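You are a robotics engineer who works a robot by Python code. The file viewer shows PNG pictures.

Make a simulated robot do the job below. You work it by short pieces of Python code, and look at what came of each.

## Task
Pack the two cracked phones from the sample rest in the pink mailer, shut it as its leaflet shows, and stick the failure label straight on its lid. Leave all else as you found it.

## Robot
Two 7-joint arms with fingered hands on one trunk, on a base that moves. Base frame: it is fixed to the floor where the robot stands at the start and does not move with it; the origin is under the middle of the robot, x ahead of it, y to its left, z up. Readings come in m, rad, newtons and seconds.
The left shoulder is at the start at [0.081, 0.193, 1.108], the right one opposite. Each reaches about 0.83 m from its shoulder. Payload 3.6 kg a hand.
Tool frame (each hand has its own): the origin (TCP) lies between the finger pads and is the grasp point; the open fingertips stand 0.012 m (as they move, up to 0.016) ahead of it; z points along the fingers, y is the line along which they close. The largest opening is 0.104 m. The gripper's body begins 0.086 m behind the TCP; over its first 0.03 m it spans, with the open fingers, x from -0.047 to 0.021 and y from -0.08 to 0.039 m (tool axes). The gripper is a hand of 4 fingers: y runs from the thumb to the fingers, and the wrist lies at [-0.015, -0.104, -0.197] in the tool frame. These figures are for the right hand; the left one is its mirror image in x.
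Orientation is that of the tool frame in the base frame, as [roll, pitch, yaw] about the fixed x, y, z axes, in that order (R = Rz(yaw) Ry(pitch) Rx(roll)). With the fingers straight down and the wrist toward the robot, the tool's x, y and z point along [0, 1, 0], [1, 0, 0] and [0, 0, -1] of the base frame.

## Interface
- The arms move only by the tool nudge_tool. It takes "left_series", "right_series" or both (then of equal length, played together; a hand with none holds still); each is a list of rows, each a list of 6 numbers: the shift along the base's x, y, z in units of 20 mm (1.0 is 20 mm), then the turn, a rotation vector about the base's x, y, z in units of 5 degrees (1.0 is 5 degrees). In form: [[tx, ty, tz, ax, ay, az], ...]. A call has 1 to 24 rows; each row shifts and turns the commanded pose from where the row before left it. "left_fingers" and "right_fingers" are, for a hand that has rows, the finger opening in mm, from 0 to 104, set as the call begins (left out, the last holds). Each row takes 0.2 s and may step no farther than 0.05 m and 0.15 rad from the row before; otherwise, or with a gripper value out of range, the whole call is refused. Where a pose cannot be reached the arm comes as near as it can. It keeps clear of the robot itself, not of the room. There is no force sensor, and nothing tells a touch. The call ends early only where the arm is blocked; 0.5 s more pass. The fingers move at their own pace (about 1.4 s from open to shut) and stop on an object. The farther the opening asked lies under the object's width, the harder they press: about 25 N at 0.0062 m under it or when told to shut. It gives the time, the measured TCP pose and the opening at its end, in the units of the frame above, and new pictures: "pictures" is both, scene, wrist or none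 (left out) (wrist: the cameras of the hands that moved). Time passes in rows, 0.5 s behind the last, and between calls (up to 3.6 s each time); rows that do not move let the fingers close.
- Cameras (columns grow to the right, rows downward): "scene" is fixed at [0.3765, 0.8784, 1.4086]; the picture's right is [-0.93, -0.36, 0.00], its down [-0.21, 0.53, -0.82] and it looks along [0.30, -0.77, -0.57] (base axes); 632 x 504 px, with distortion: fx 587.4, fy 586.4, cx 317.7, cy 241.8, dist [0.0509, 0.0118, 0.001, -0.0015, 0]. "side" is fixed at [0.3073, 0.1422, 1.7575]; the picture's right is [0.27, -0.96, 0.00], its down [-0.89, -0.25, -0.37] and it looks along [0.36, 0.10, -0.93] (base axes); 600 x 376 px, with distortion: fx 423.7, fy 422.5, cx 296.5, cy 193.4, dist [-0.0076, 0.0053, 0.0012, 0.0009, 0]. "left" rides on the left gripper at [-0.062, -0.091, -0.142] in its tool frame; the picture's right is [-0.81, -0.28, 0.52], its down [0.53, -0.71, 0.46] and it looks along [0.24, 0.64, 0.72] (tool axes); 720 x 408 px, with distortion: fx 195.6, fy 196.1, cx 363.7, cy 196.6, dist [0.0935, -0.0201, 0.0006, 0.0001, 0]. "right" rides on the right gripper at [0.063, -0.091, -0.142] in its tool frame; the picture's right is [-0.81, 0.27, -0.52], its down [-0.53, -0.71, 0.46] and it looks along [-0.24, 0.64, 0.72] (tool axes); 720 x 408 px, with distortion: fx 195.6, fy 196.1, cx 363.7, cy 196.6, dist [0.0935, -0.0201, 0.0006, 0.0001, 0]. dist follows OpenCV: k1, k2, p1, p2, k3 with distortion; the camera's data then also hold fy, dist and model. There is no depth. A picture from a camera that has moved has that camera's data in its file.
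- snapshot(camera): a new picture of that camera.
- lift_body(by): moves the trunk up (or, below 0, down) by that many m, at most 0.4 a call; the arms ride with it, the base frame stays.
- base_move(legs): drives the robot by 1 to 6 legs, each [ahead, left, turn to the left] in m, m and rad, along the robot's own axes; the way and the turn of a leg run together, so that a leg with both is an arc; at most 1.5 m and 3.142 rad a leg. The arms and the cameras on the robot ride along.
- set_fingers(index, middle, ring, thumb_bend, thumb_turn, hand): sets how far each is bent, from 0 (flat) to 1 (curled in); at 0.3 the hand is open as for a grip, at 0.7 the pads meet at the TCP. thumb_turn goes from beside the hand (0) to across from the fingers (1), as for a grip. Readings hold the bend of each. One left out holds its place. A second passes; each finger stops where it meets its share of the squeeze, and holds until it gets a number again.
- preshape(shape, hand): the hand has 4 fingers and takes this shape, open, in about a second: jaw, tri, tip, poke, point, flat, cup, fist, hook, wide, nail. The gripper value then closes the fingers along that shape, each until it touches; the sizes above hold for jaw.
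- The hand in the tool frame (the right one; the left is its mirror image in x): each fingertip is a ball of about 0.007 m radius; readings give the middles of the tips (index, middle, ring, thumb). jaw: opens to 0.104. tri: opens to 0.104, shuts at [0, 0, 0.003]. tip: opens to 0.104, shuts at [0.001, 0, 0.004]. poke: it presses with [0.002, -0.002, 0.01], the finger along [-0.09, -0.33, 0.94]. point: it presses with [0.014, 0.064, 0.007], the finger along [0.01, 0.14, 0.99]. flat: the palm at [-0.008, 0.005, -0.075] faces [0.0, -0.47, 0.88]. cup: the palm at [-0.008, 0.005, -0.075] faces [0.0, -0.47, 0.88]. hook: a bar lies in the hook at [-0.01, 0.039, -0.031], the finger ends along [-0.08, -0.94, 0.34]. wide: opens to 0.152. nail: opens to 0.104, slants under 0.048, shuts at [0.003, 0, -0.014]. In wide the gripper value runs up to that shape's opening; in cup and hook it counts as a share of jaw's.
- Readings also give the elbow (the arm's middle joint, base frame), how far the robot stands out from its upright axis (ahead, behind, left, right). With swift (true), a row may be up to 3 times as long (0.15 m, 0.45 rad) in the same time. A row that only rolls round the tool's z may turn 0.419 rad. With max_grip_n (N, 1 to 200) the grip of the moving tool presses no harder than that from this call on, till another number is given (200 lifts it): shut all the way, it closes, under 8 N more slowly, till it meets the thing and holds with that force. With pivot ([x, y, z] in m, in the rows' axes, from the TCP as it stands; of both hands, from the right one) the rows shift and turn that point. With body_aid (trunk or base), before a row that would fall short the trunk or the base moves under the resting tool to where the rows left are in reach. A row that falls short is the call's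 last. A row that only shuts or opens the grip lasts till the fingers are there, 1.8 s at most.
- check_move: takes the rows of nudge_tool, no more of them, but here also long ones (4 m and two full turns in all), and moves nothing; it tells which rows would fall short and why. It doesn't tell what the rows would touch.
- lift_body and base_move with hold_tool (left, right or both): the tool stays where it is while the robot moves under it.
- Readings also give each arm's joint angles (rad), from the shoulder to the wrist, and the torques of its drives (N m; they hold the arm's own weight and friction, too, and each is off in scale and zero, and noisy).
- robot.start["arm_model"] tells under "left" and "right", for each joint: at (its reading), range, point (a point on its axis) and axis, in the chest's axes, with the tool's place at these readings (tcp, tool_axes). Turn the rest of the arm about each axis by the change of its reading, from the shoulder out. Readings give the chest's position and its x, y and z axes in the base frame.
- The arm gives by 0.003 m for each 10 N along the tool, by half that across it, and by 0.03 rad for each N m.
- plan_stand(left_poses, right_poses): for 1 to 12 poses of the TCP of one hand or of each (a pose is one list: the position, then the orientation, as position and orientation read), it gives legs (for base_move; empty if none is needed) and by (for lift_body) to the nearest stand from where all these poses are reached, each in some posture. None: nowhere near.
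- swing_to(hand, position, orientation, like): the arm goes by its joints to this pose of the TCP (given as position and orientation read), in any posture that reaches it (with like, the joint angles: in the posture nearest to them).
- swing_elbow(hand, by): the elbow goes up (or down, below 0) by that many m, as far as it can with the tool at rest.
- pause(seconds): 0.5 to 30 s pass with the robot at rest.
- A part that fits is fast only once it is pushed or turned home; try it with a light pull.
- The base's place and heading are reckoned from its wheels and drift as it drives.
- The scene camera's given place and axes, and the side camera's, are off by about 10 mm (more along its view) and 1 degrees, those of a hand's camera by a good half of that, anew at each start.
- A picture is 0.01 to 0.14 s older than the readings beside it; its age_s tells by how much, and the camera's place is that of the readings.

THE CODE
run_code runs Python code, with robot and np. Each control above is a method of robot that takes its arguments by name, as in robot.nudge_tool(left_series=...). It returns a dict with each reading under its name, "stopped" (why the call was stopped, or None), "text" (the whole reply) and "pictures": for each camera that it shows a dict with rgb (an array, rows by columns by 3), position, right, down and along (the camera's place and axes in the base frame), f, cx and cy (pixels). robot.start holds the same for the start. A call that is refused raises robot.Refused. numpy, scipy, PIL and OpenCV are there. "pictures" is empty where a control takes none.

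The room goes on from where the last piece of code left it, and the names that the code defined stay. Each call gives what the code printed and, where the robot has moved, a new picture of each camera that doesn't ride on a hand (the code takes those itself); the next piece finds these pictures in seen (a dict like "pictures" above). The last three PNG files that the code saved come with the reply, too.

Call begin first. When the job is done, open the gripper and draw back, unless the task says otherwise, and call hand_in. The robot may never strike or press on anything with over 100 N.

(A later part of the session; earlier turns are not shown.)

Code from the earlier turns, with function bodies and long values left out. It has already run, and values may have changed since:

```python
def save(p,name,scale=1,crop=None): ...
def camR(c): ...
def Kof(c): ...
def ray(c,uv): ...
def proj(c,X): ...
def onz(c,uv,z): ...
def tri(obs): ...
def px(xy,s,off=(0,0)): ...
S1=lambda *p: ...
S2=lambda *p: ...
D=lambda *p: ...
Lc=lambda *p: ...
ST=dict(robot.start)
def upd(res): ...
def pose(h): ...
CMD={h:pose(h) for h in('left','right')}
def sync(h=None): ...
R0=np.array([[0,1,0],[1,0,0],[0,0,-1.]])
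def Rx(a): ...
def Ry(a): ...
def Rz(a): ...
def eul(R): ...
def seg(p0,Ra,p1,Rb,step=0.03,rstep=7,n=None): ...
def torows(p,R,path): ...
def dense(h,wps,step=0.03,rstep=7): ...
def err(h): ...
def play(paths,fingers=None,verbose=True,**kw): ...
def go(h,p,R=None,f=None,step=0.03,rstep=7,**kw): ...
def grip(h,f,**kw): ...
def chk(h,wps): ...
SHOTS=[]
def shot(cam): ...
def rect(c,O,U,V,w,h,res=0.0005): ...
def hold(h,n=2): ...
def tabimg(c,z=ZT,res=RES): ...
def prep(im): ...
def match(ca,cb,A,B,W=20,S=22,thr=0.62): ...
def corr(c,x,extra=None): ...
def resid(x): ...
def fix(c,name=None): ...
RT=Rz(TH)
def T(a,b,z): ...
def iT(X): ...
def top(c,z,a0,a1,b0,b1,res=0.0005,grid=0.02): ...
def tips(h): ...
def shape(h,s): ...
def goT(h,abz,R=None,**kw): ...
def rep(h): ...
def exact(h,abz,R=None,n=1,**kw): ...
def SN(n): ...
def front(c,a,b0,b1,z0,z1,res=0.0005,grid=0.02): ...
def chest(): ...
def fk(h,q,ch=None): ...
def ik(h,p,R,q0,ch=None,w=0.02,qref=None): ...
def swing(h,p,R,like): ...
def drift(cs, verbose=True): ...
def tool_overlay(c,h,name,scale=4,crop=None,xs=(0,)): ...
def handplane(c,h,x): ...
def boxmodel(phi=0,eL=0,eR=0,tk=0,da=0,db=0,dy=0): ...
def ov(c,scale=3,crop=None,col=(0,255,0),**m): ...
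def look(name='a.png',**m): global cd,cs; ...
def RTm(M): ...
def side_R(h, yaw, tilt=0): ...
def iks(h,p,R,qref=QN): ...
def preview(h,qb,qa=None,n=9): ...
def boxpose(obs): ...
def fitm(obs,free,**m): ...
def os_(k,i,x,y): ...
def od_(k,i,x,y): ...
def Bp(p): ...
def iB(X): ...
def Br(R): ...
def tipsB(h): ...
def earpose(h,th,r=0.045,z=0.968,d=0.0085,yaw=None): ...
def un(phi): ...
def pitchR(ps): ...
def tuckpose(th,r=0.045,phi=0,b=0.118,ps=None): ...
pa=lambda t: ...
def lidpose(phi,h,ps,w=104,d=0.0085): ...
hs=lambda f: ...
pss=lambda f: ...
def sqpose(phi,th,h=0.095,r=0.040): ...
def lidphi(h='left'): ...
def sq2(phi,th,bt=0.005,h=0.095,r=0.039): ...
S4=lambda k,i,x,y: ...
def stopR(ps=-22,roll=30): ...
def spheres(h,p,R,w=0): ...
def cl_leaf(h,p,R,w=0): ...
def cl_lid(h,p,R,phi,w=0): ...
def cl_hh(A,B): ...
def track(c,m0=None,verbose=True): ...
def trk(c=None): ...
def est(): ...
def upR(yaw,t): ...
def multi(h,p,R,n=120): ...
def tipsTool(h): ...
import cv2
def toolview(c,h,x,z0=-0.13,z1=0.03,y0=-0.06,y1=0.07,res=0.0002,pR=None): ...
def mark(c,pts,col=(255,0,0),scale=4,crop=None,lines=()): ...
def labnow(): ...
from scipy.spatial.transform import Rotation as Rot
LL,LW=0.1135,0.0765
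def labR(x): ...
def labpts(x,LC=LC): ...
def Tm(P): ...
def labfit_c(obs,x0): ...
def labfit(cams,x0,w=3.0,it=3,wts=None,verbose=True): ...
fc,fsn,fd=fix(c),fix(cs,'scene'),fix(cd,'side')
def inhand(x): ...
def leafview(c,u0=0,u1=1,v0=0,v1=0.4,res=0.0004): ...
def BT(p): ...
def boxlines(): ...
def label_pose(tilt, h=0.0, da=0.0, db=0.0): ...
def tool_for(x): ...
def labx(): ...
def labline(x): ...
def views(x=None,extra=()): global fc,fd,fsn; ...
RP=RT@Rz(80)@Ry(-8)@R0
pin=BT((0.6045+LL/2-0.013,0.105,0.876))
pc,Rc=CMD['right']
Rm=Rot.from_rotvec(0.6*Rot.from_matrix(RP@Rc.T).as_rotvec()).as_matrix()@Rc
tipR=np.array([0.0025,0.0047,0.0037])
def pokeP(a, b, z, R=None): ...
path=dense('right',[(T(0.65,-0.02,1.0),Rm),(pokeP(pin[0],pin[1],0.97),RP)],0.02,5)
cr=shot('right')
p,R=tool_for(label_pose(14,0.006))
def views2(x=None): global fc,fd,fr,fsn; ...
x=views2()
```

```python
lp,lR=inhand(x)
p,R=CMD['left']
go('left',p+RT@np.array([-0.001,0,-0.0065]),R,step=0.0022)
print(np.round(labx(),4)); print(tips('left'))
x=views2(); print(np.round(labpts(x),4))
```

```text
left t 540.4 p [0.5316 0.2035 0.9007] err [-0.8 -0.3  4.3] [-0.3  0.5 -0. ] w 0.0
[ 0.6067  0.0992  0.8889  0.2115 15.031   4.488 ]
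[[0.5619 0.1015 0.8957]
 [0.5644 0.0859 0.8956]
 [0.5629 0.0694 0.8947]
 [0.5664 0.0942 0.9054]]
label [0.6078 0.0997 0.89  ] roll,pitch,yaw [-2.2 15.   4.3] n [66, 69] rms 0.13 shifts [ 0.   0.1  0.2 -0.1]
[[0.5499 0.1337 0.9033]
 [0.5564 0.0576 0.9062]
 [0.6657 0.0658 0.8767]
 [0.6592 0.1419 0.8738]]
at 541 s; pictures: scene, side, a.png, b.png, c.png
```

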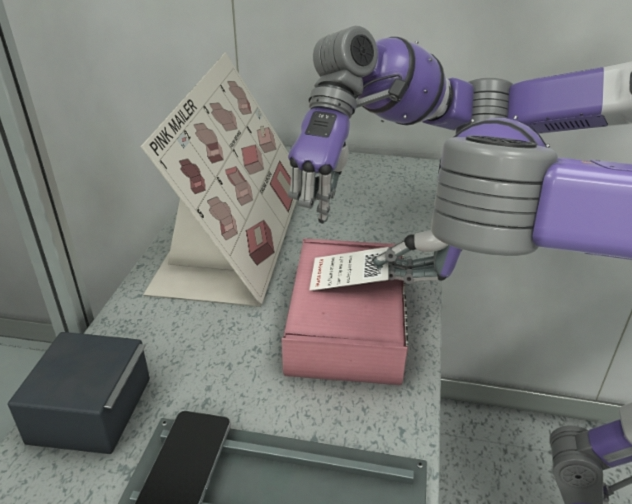

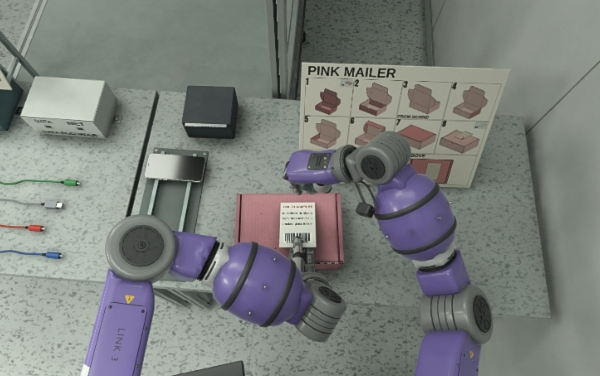

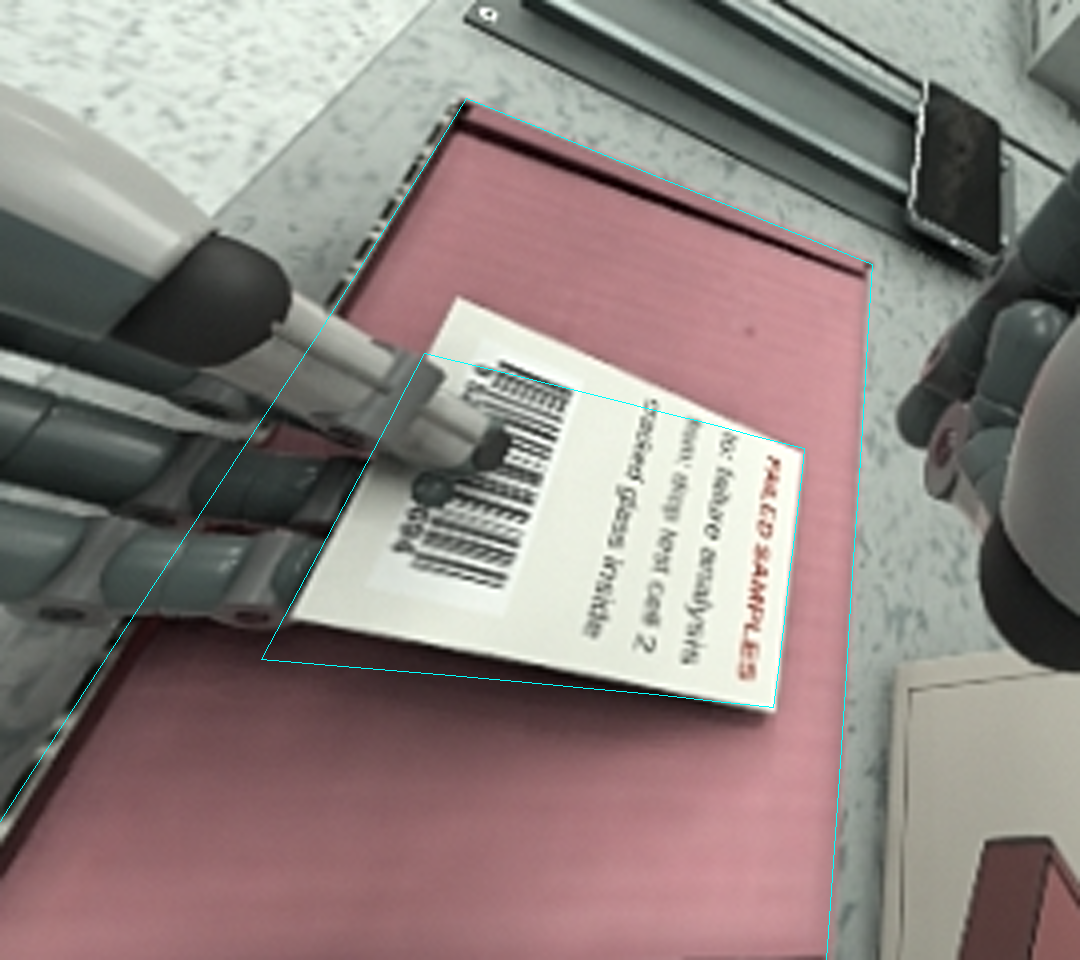

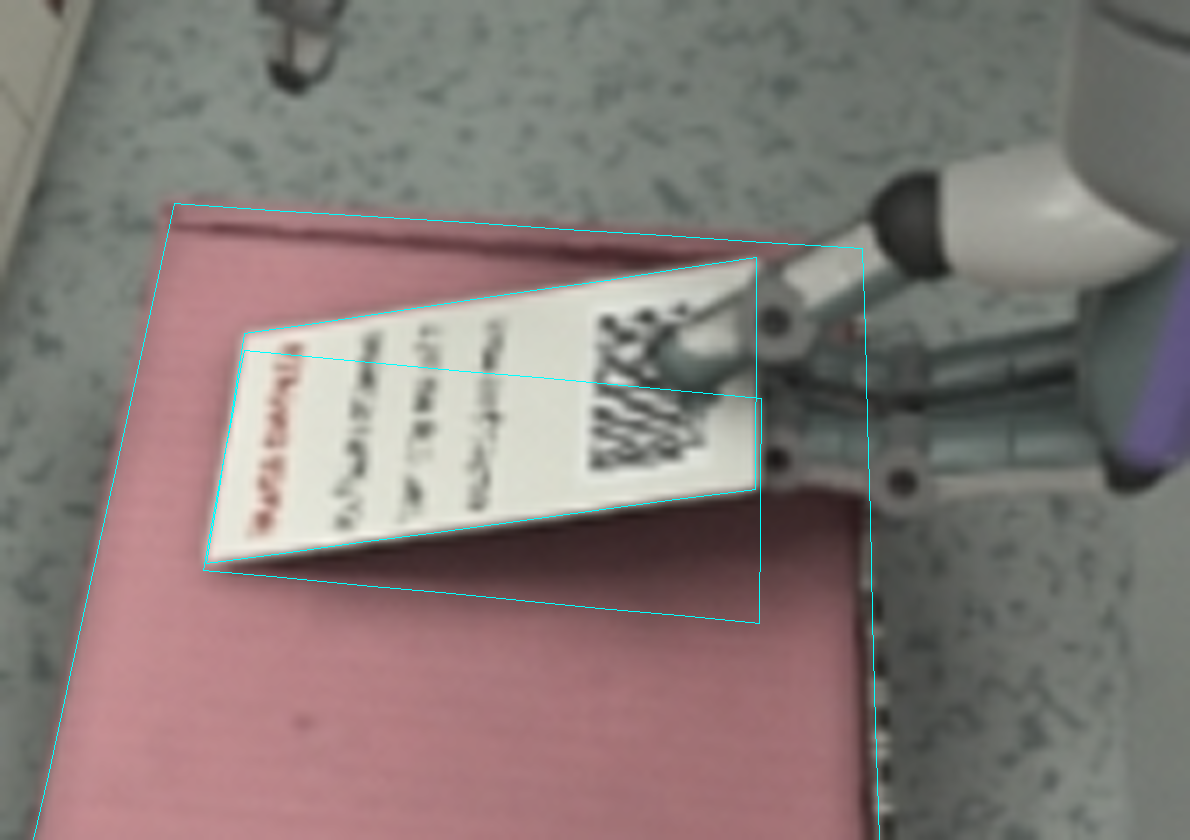

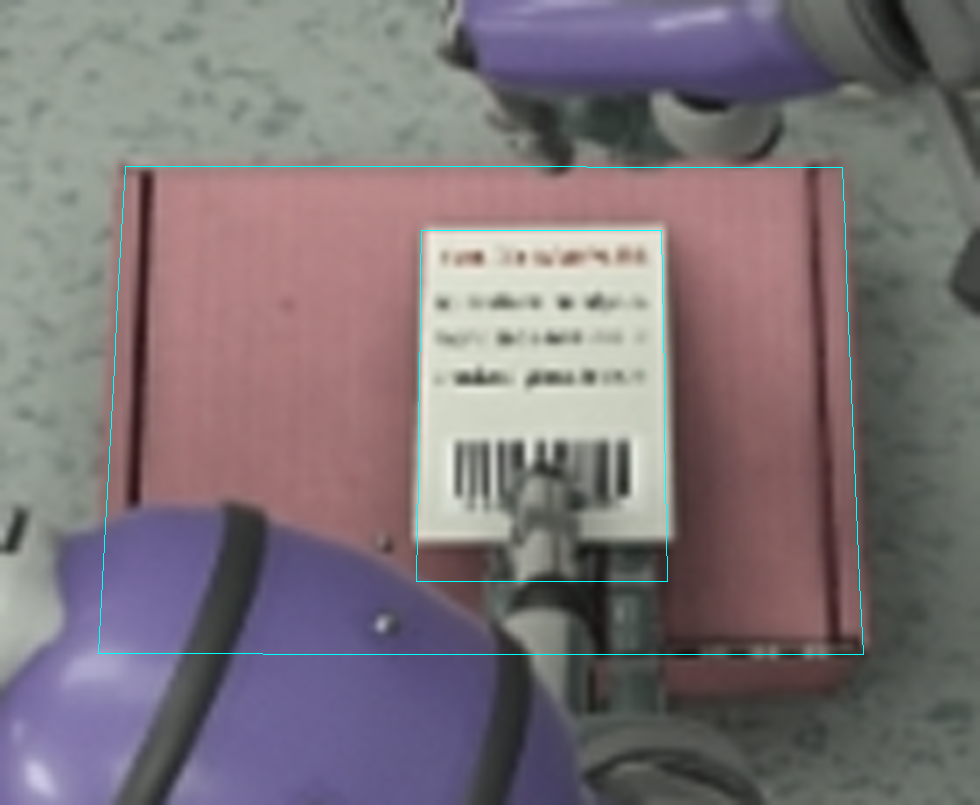

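```python
print(ST['left_fingertips'],ST['left_bend'],ST['left_joint torques'])
p,R=pose('left')
def rimtool(xx):
    # rim front edge point at the same tool x
    out=[]
    for a_,z_ in [(0.522,0.80),(0.522,0.870),(0.527,0.870),(0.527,0.868),(0.68,0.873)]:
        q0=(Bp(np.array([a_,0.0,z_]))-p)@R; q1=(Bp(np.array([a_,0.2,z_]))-p)@R
        s=(xx-q0[0])/(q1[0]-q0[0]); out.append(q0+s*(q1-q0))
    return np.array(out)
def tv(c,xx):
    im=toolview(c,'left',xx,z0=-0.11,z1=0.03,y0=-0.03,y1=0.07)
    P=rimtool(xx); pts=np.array([[(0.03-q[2])/0.0002,(q[1]+0.03)/0.0002] for q in P]).astype(np.int32)
    cv2.polylines(im,[pts],False,(0,255,255),2); return im
save(np.vstack([tv(fr,0.035),tv(fsn,-0.014)]),'a.png')
```

```text
[[-0.0053, 0.0051, 0.0028], [0.0103, 0.0028, 0.0036], [0.0266, 0.0024, 0.0008], [0.0009, -0.0062, 0.0034]] [0.71, 0.71, 0.72, 0.7, 1.0] [10.03, -0.06, 3.64, 0.57, 0.72, 0.79, -0.03]
at 541 s; pictures: a.png
```

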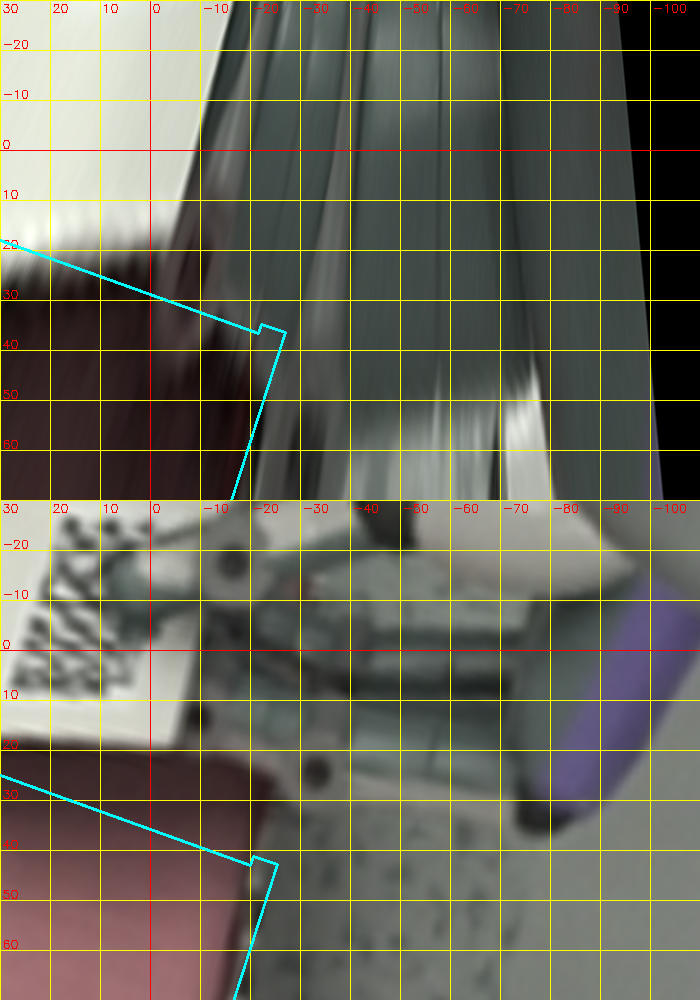

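```python
print([k for k in SHOTS[-1].keys()])
save(fr['rgb'],'a.png',10,crop=(110,220,230,310))
save(cr['rgb'],'b.png',10,crop=(110,210,230,300))
save(fd['rgb'],'c.png',16,crop=(285,225,335,280))
```

```text
['position', 'right', 'down', 'along', 'f', 'cx', 'cy', 'fy', 'dist', 'model', 'age_s', 'rgb', 'name', 'tp', 'tR']
at 541 s; pictures: a.png, b.png, c.png
```

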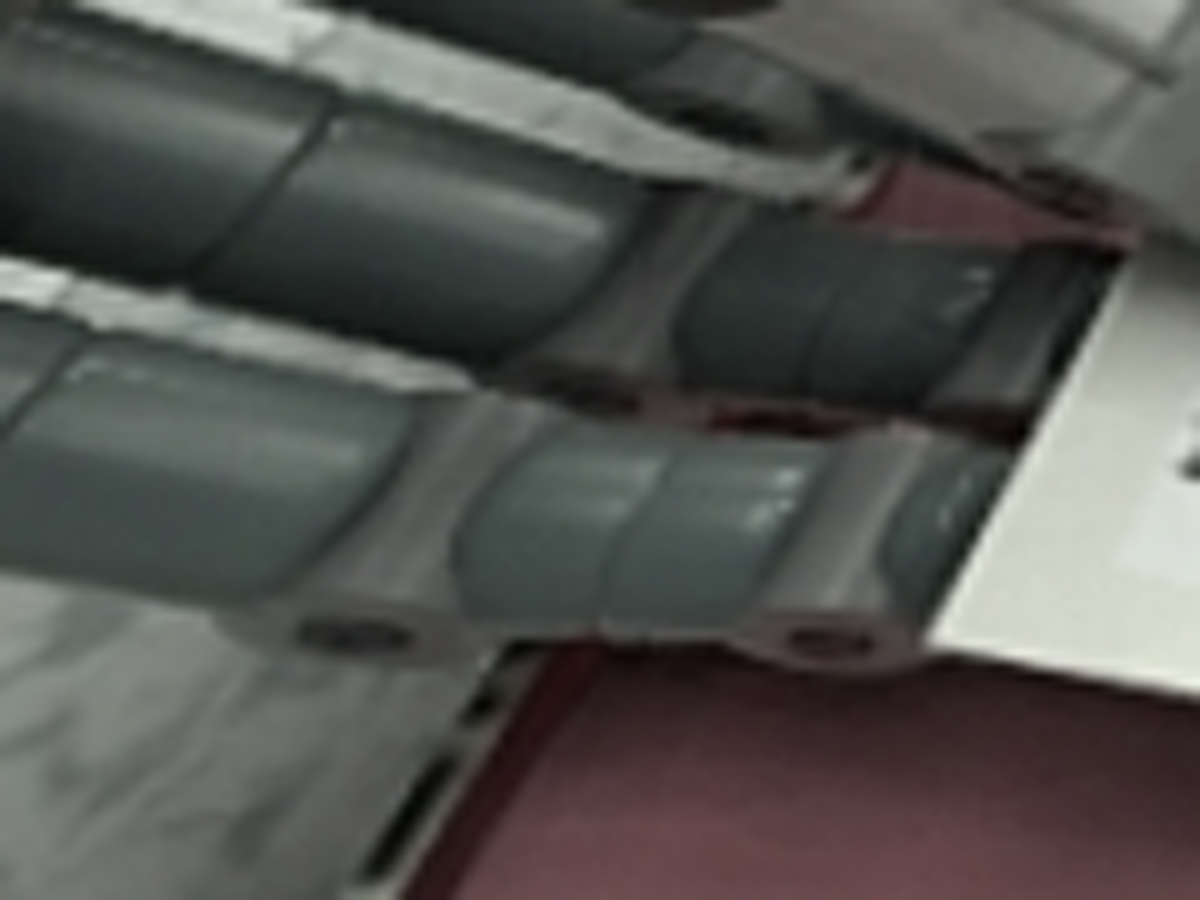

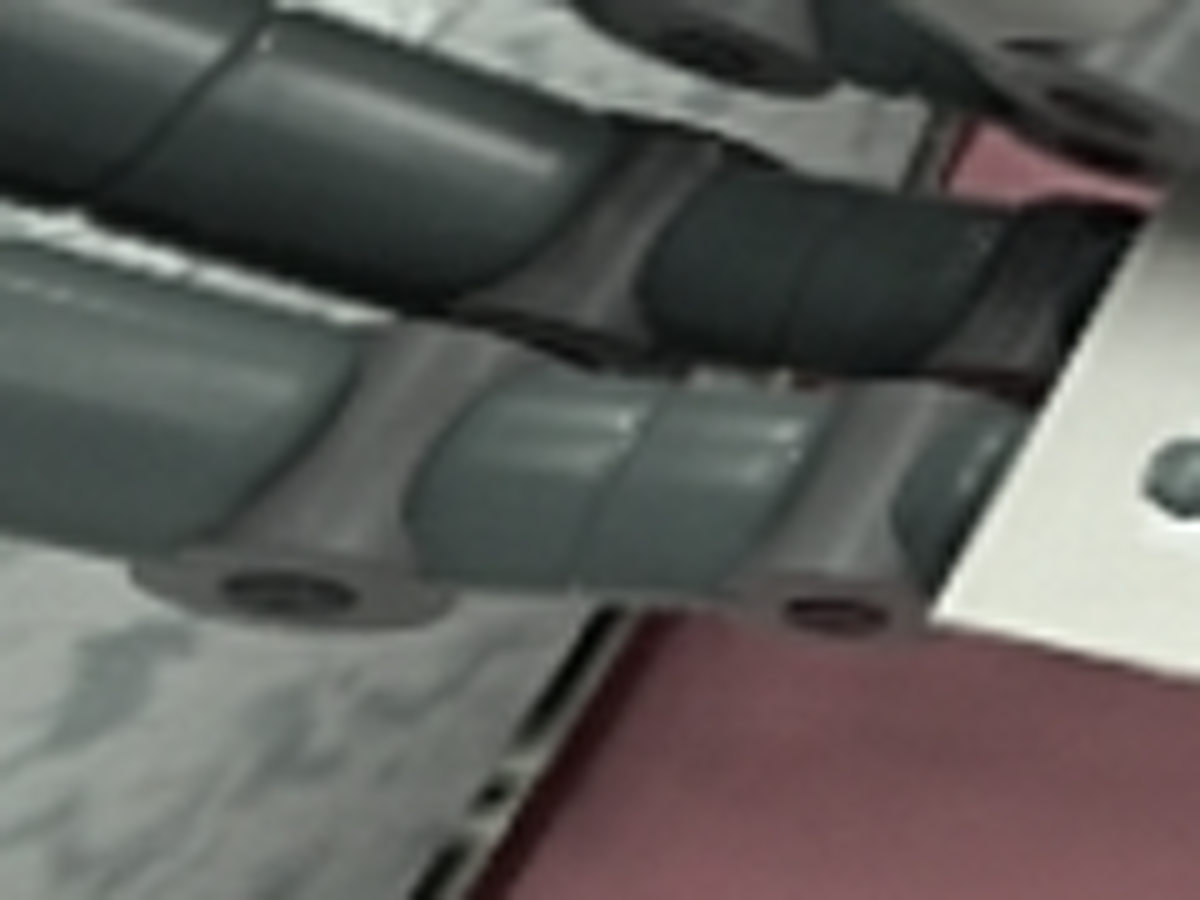

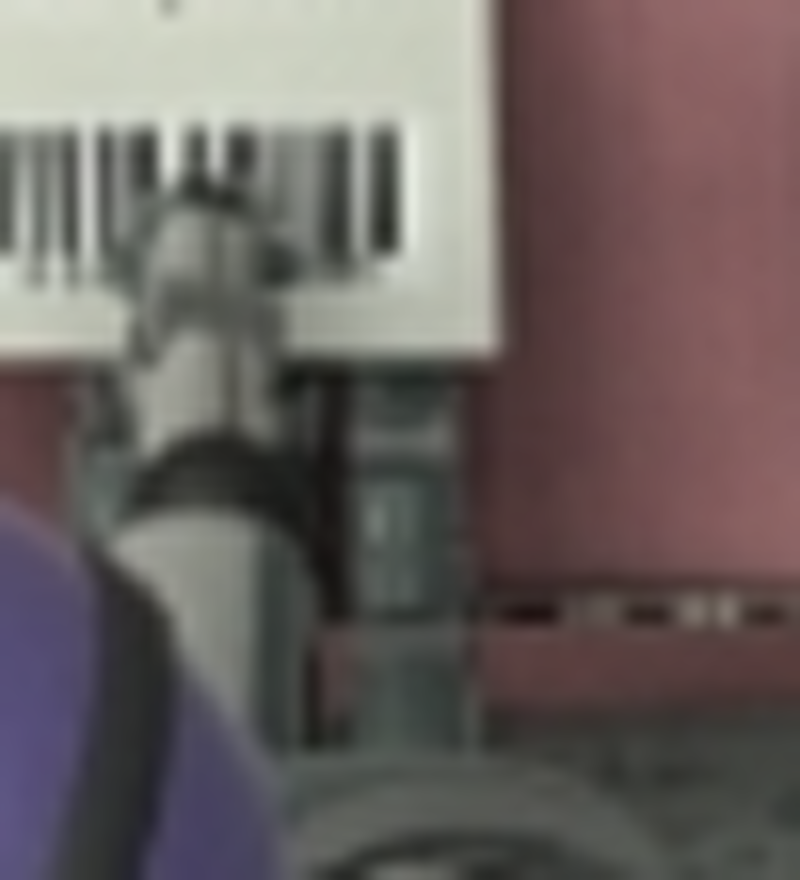

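```python
for nm,u1,u2 in [('PIP',(353,636),(468,645)),('DIP',(832,640),(455,455)),('labFR',(928,645),(503,358))]:
    r=tri([(fr,px(u1,10,(110,220))),(fd,px(u2,16,(285,225)))]); X=r[0] if isinstance(r,tuple) else r
    print(nm,np.round(iB(X),4),np.round((X-pose('left')[0])@pose('left')[1],4))
print(np.round(iB(T(*labpts(x)[1])),4))
```

```text
PIP [0.518  0.0692 0.8809] [ 0.0379  0.0268 -0.0343]
DIP [0.5438 0.0713 0.8814] [ 0.0355  0.0187 -0.0099]
labFR [0.5512 0.0659 0.9033] [ 0.0378 -0.005  -0.0097]
[0.5516 0.067  0.9062]
at 541 s; pictures: none, as the robot has not moved
```

```python
Pl=labpts(x); far=(Pl[2]+Pl[3])/2; dirl=Rz(x[5])@np.array([1,0,0])
pin=far-0.011*dirl; print(pin)
go('right',pokeP(pin[0],pin[1],0.91),RP,step=0.012)
print(tips('right')[0])
e=np.array([pin[0],pin[1],0])-tips('right')[0]; e[2]=0
p,R=CMD['right']; go('right',p+RT@e+np.array([0,0,-0.017]),R,step=0.005)
print(tips('right')[0], ST['right_fingertips'][0]); rep('left')
x=views2(); print(np.round(labpts(x),4))
```

```text
[0.6515 0.103  0.8753]
right t 542.2 p [0.6185 0.2225 0.9152] err [-2.8 -1.1  2.2] [-0.3  0.1  0.1] w 0.0
[0.6478 0.0986 0.9119]
right t 543.2 p [0.6206 0.2302 0.8975] err [-3.4  1.5  1.5] [-0.2 -0.   0.1] w 0.0
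[0.6514 0.1057 0.8942] [0.0025, 0.0007, 0.0034]
left t 543.2 T [0.5617 0.0945 0.9003] errT [-0.3 -1.1  3.9] [-0.   0.7 -0.1] w 0.0 elbowT [0.464 0.313 1.156]
label [0.6076 0.0986 0.8895] roll,pitch,yaw [-2.7 15.3  4.2] n [45, 40] rms 0.17 shifts [ 0.1  0.1  0.1 -0.1]
[[0.5497 0.1327 0.9027]
 [0.5562 0.0565 0.9062]
 [0.6654 0.0645 0.8763]
 [0.6589 0.1407 0.8729]]
at 543 s; pictures: scene, side, a.png, b.png, c.png
```

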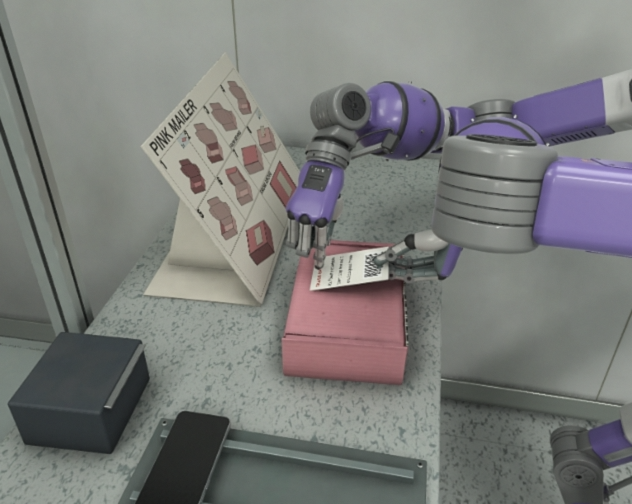

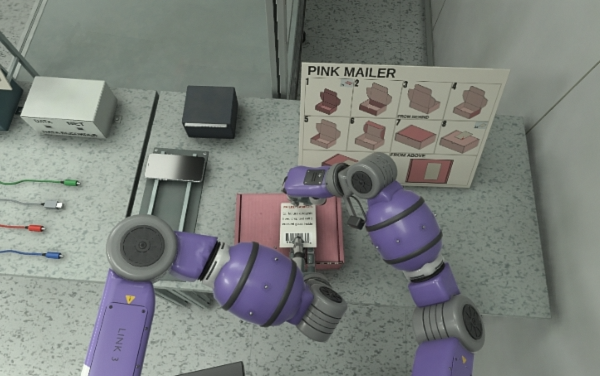

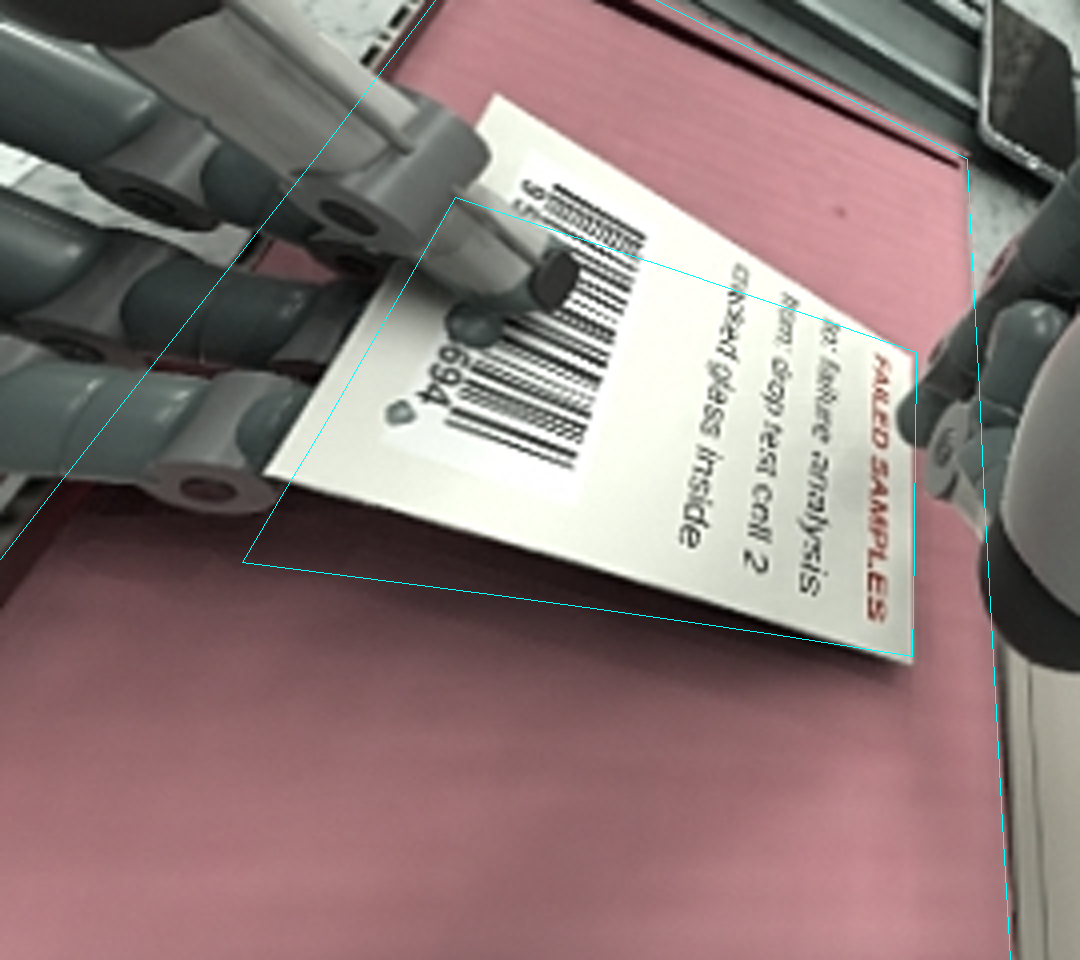

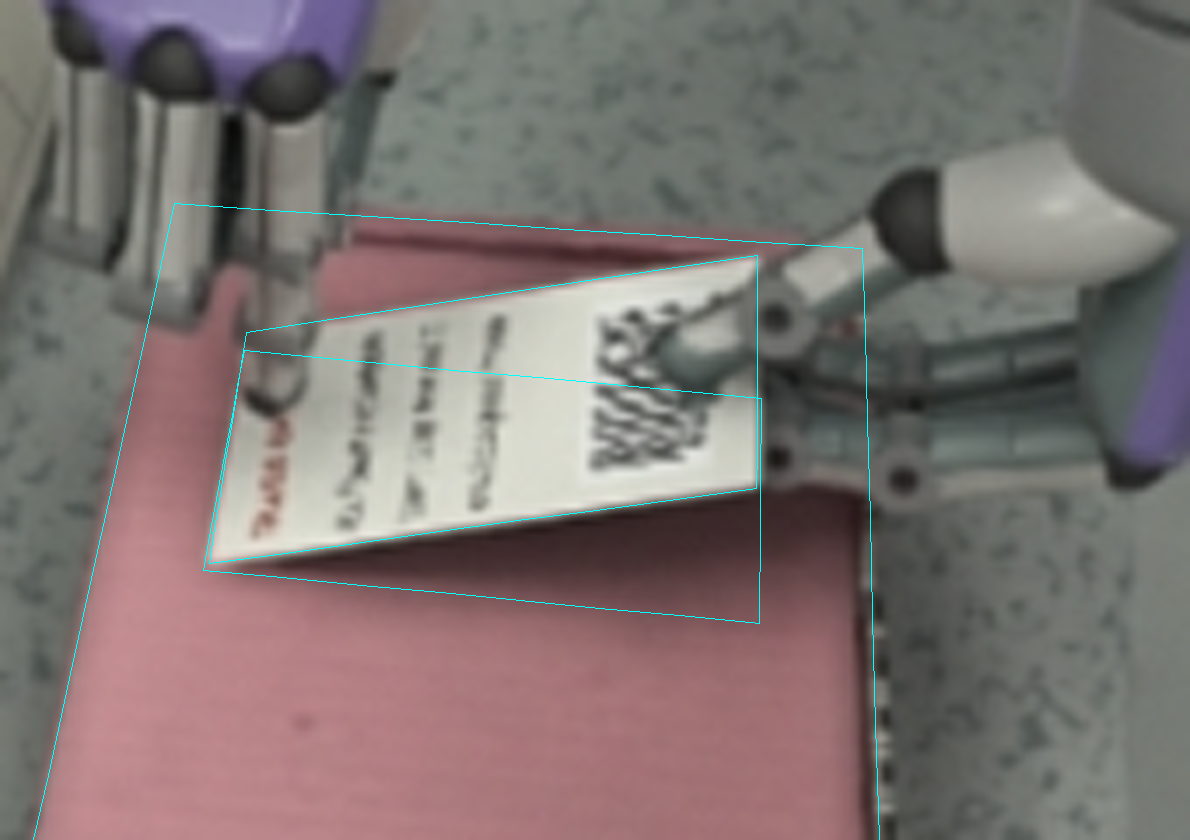

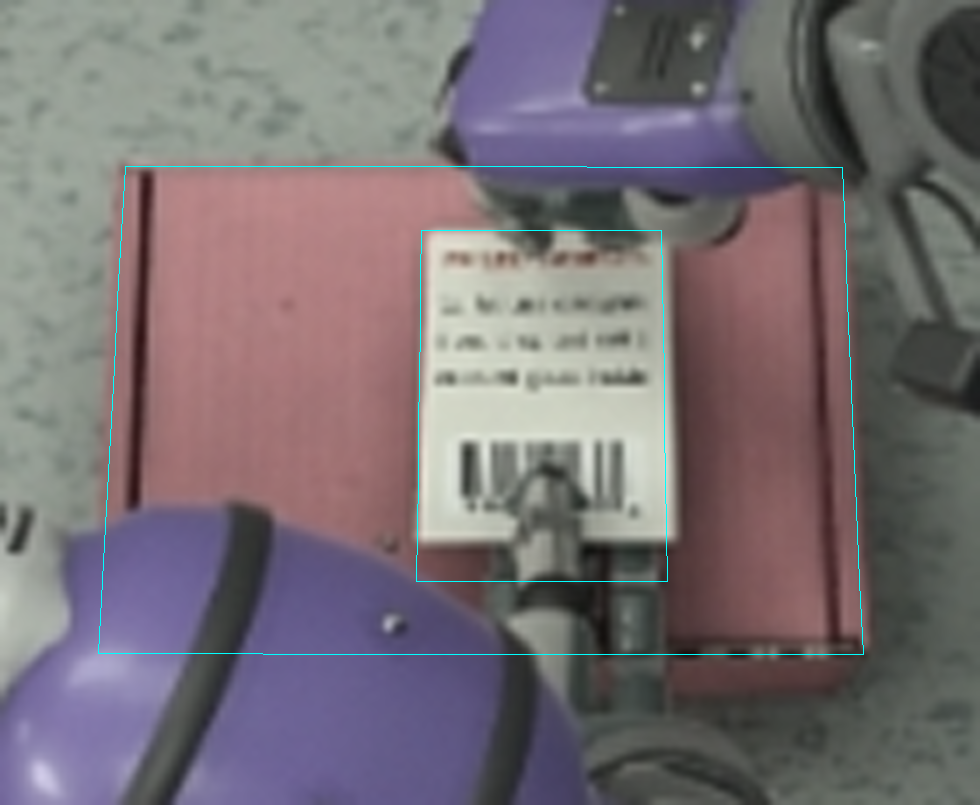

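```python
p,R=CMD['right']; go('right',p+RT@np.array([-0.001,-0.001,-0.010]),R,step=0.0025)
print(tips('right')[0], ST['right_joint torques'])
p,R=CMD['right']; go('right',p+RT@np.array([0,0,-0.004]),R,step=0.002)
print(tips('right')[0], ST['right_fingertips'][0], ST['right_joint torques']); rep('left')
x=views2(); print(np.round(labpts(x),4))
```

```text
right t 544.5 p [0.6198 0.2275 0.8883] err [-3.4  0.   2.3] [-0.1  0.2 -0. ] w 0.0
[0.6501 0.1032 0.885 ] [12.52, 2.11, 4.58, 4.9, 0.58, 0.59, 0.08]
right t 545.4 p [0.6203 0.2295 0.8846] err [-2.9  2.   2.6] [-0.1  0.1 -0.1] w 0.0
[0.6505 0.1041 0.8818] [0.0028, -0.0003, 0.0028] [11.7, 2.23, 4.04, 4.52, 0.65, 0.26, 0.16]
left t 545.4 T [0.5617 0.0944 0.9002] errT [-0.3 -1.2  3.8] [ 0.   0.7 -0. ] w 0.0 elbowT [0.464 0.313 1.156]
label [0.6072 0.0985 0.8883] roll,pitch,yaw [-0.5 17.   4.3] n [35, 33] rms 0.2 shifts [-0.   0.   0.1 -0. ]
[[0.5501 0.1326 0.9046]
 [0.5561 0.0563 0.9053]
 [0.6643 0.0644 0.8721]
 [0.6583 0.1407 0.8714]]
at 545 s; pictures: scene, side, a.png, b.png, c.png
```

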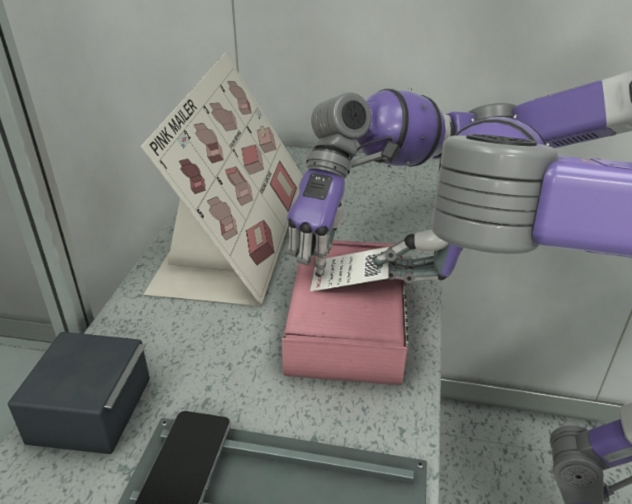

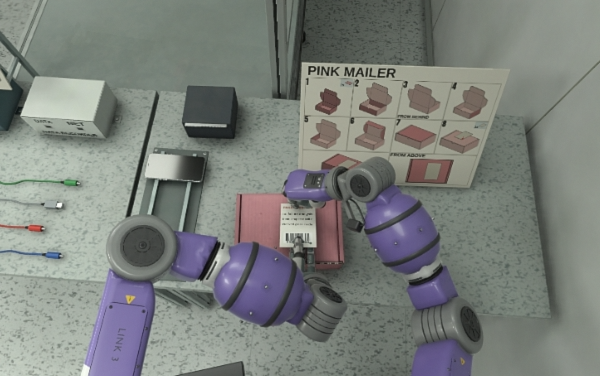

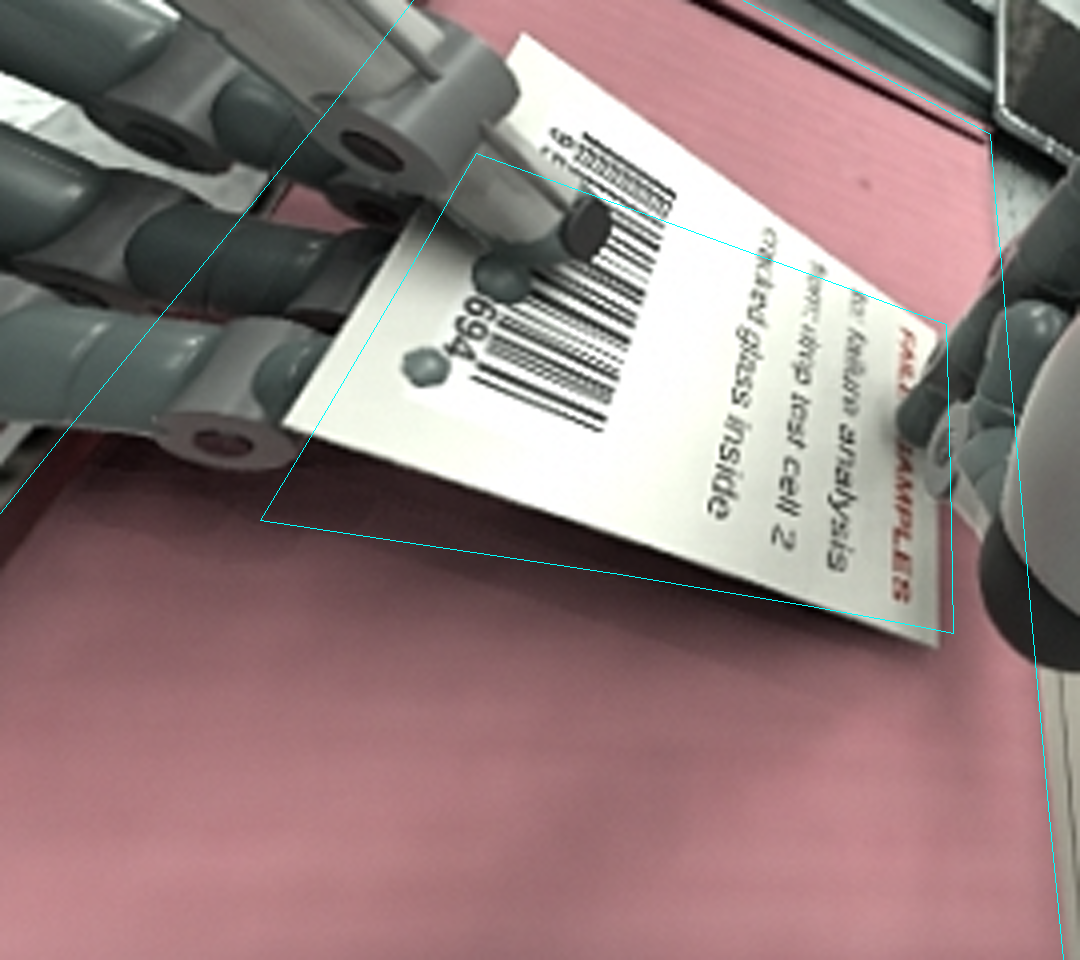

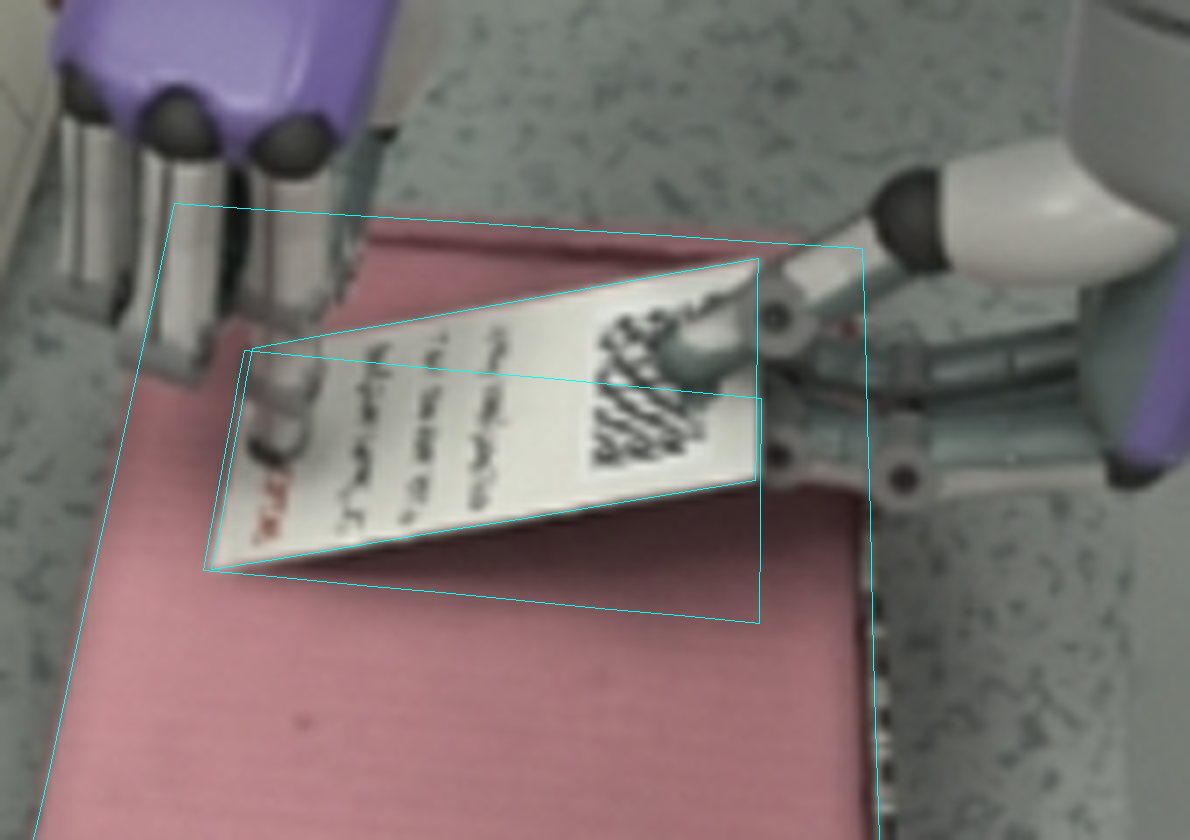

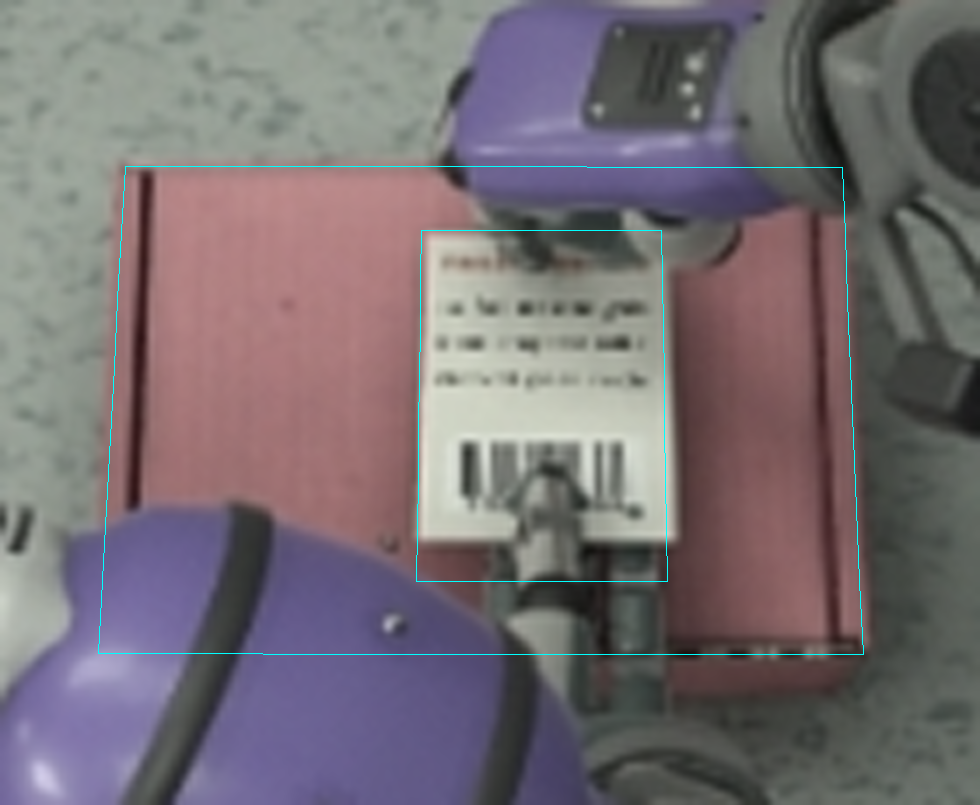

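```python
p,R=CMD['right']; go('right',p+RT@np.array([0,0,-0.0025]),R,step=0.0013)
print(tips('right')[0], ST['right_fingertips'][0], ST['right_joint torques'],ST['right_bend']); rep('left')
x=views2(); print(np.round(labpts(x),4))
```

```text
right t 546.3 p [0.6199 0.2294 0.8841] err [-3.3  1.9  4.6] [ 0.1 -0.2 -0.1] w 0.0
[0.6503 0.1047 0.8814] [0.0027, 0.0004, 0.0028] [9.99, 2.85, 3.18, 3.52, 0.06, -0.06, 0.0] [0.71, 0.93, 0.95, 1.0, 1.0]
left t 546.3 T [0.5615 0.0943 0.9002] errT [-0.5 -1.3  3.8] [ 0.   0.7 -0.2] w 0.0 elbowT [0.464 0.313 1.156]
label [0.607  0.0985 0.8883] roll,pitch,yaw [-0.5 17.1  4.2] n [36, 32] rms 0.2 shifts [ 0.   0.   0.1 -0. ]
[[0.5501 0.1327 0.9047]
 [0.5558 0.0564 0.9053]
 [0.664  0.0643 0.872 ]
 [0.6583 0.1406 0.8714]]
at 546 s; pictures: scene, side, a.png, b.png, c.png
```

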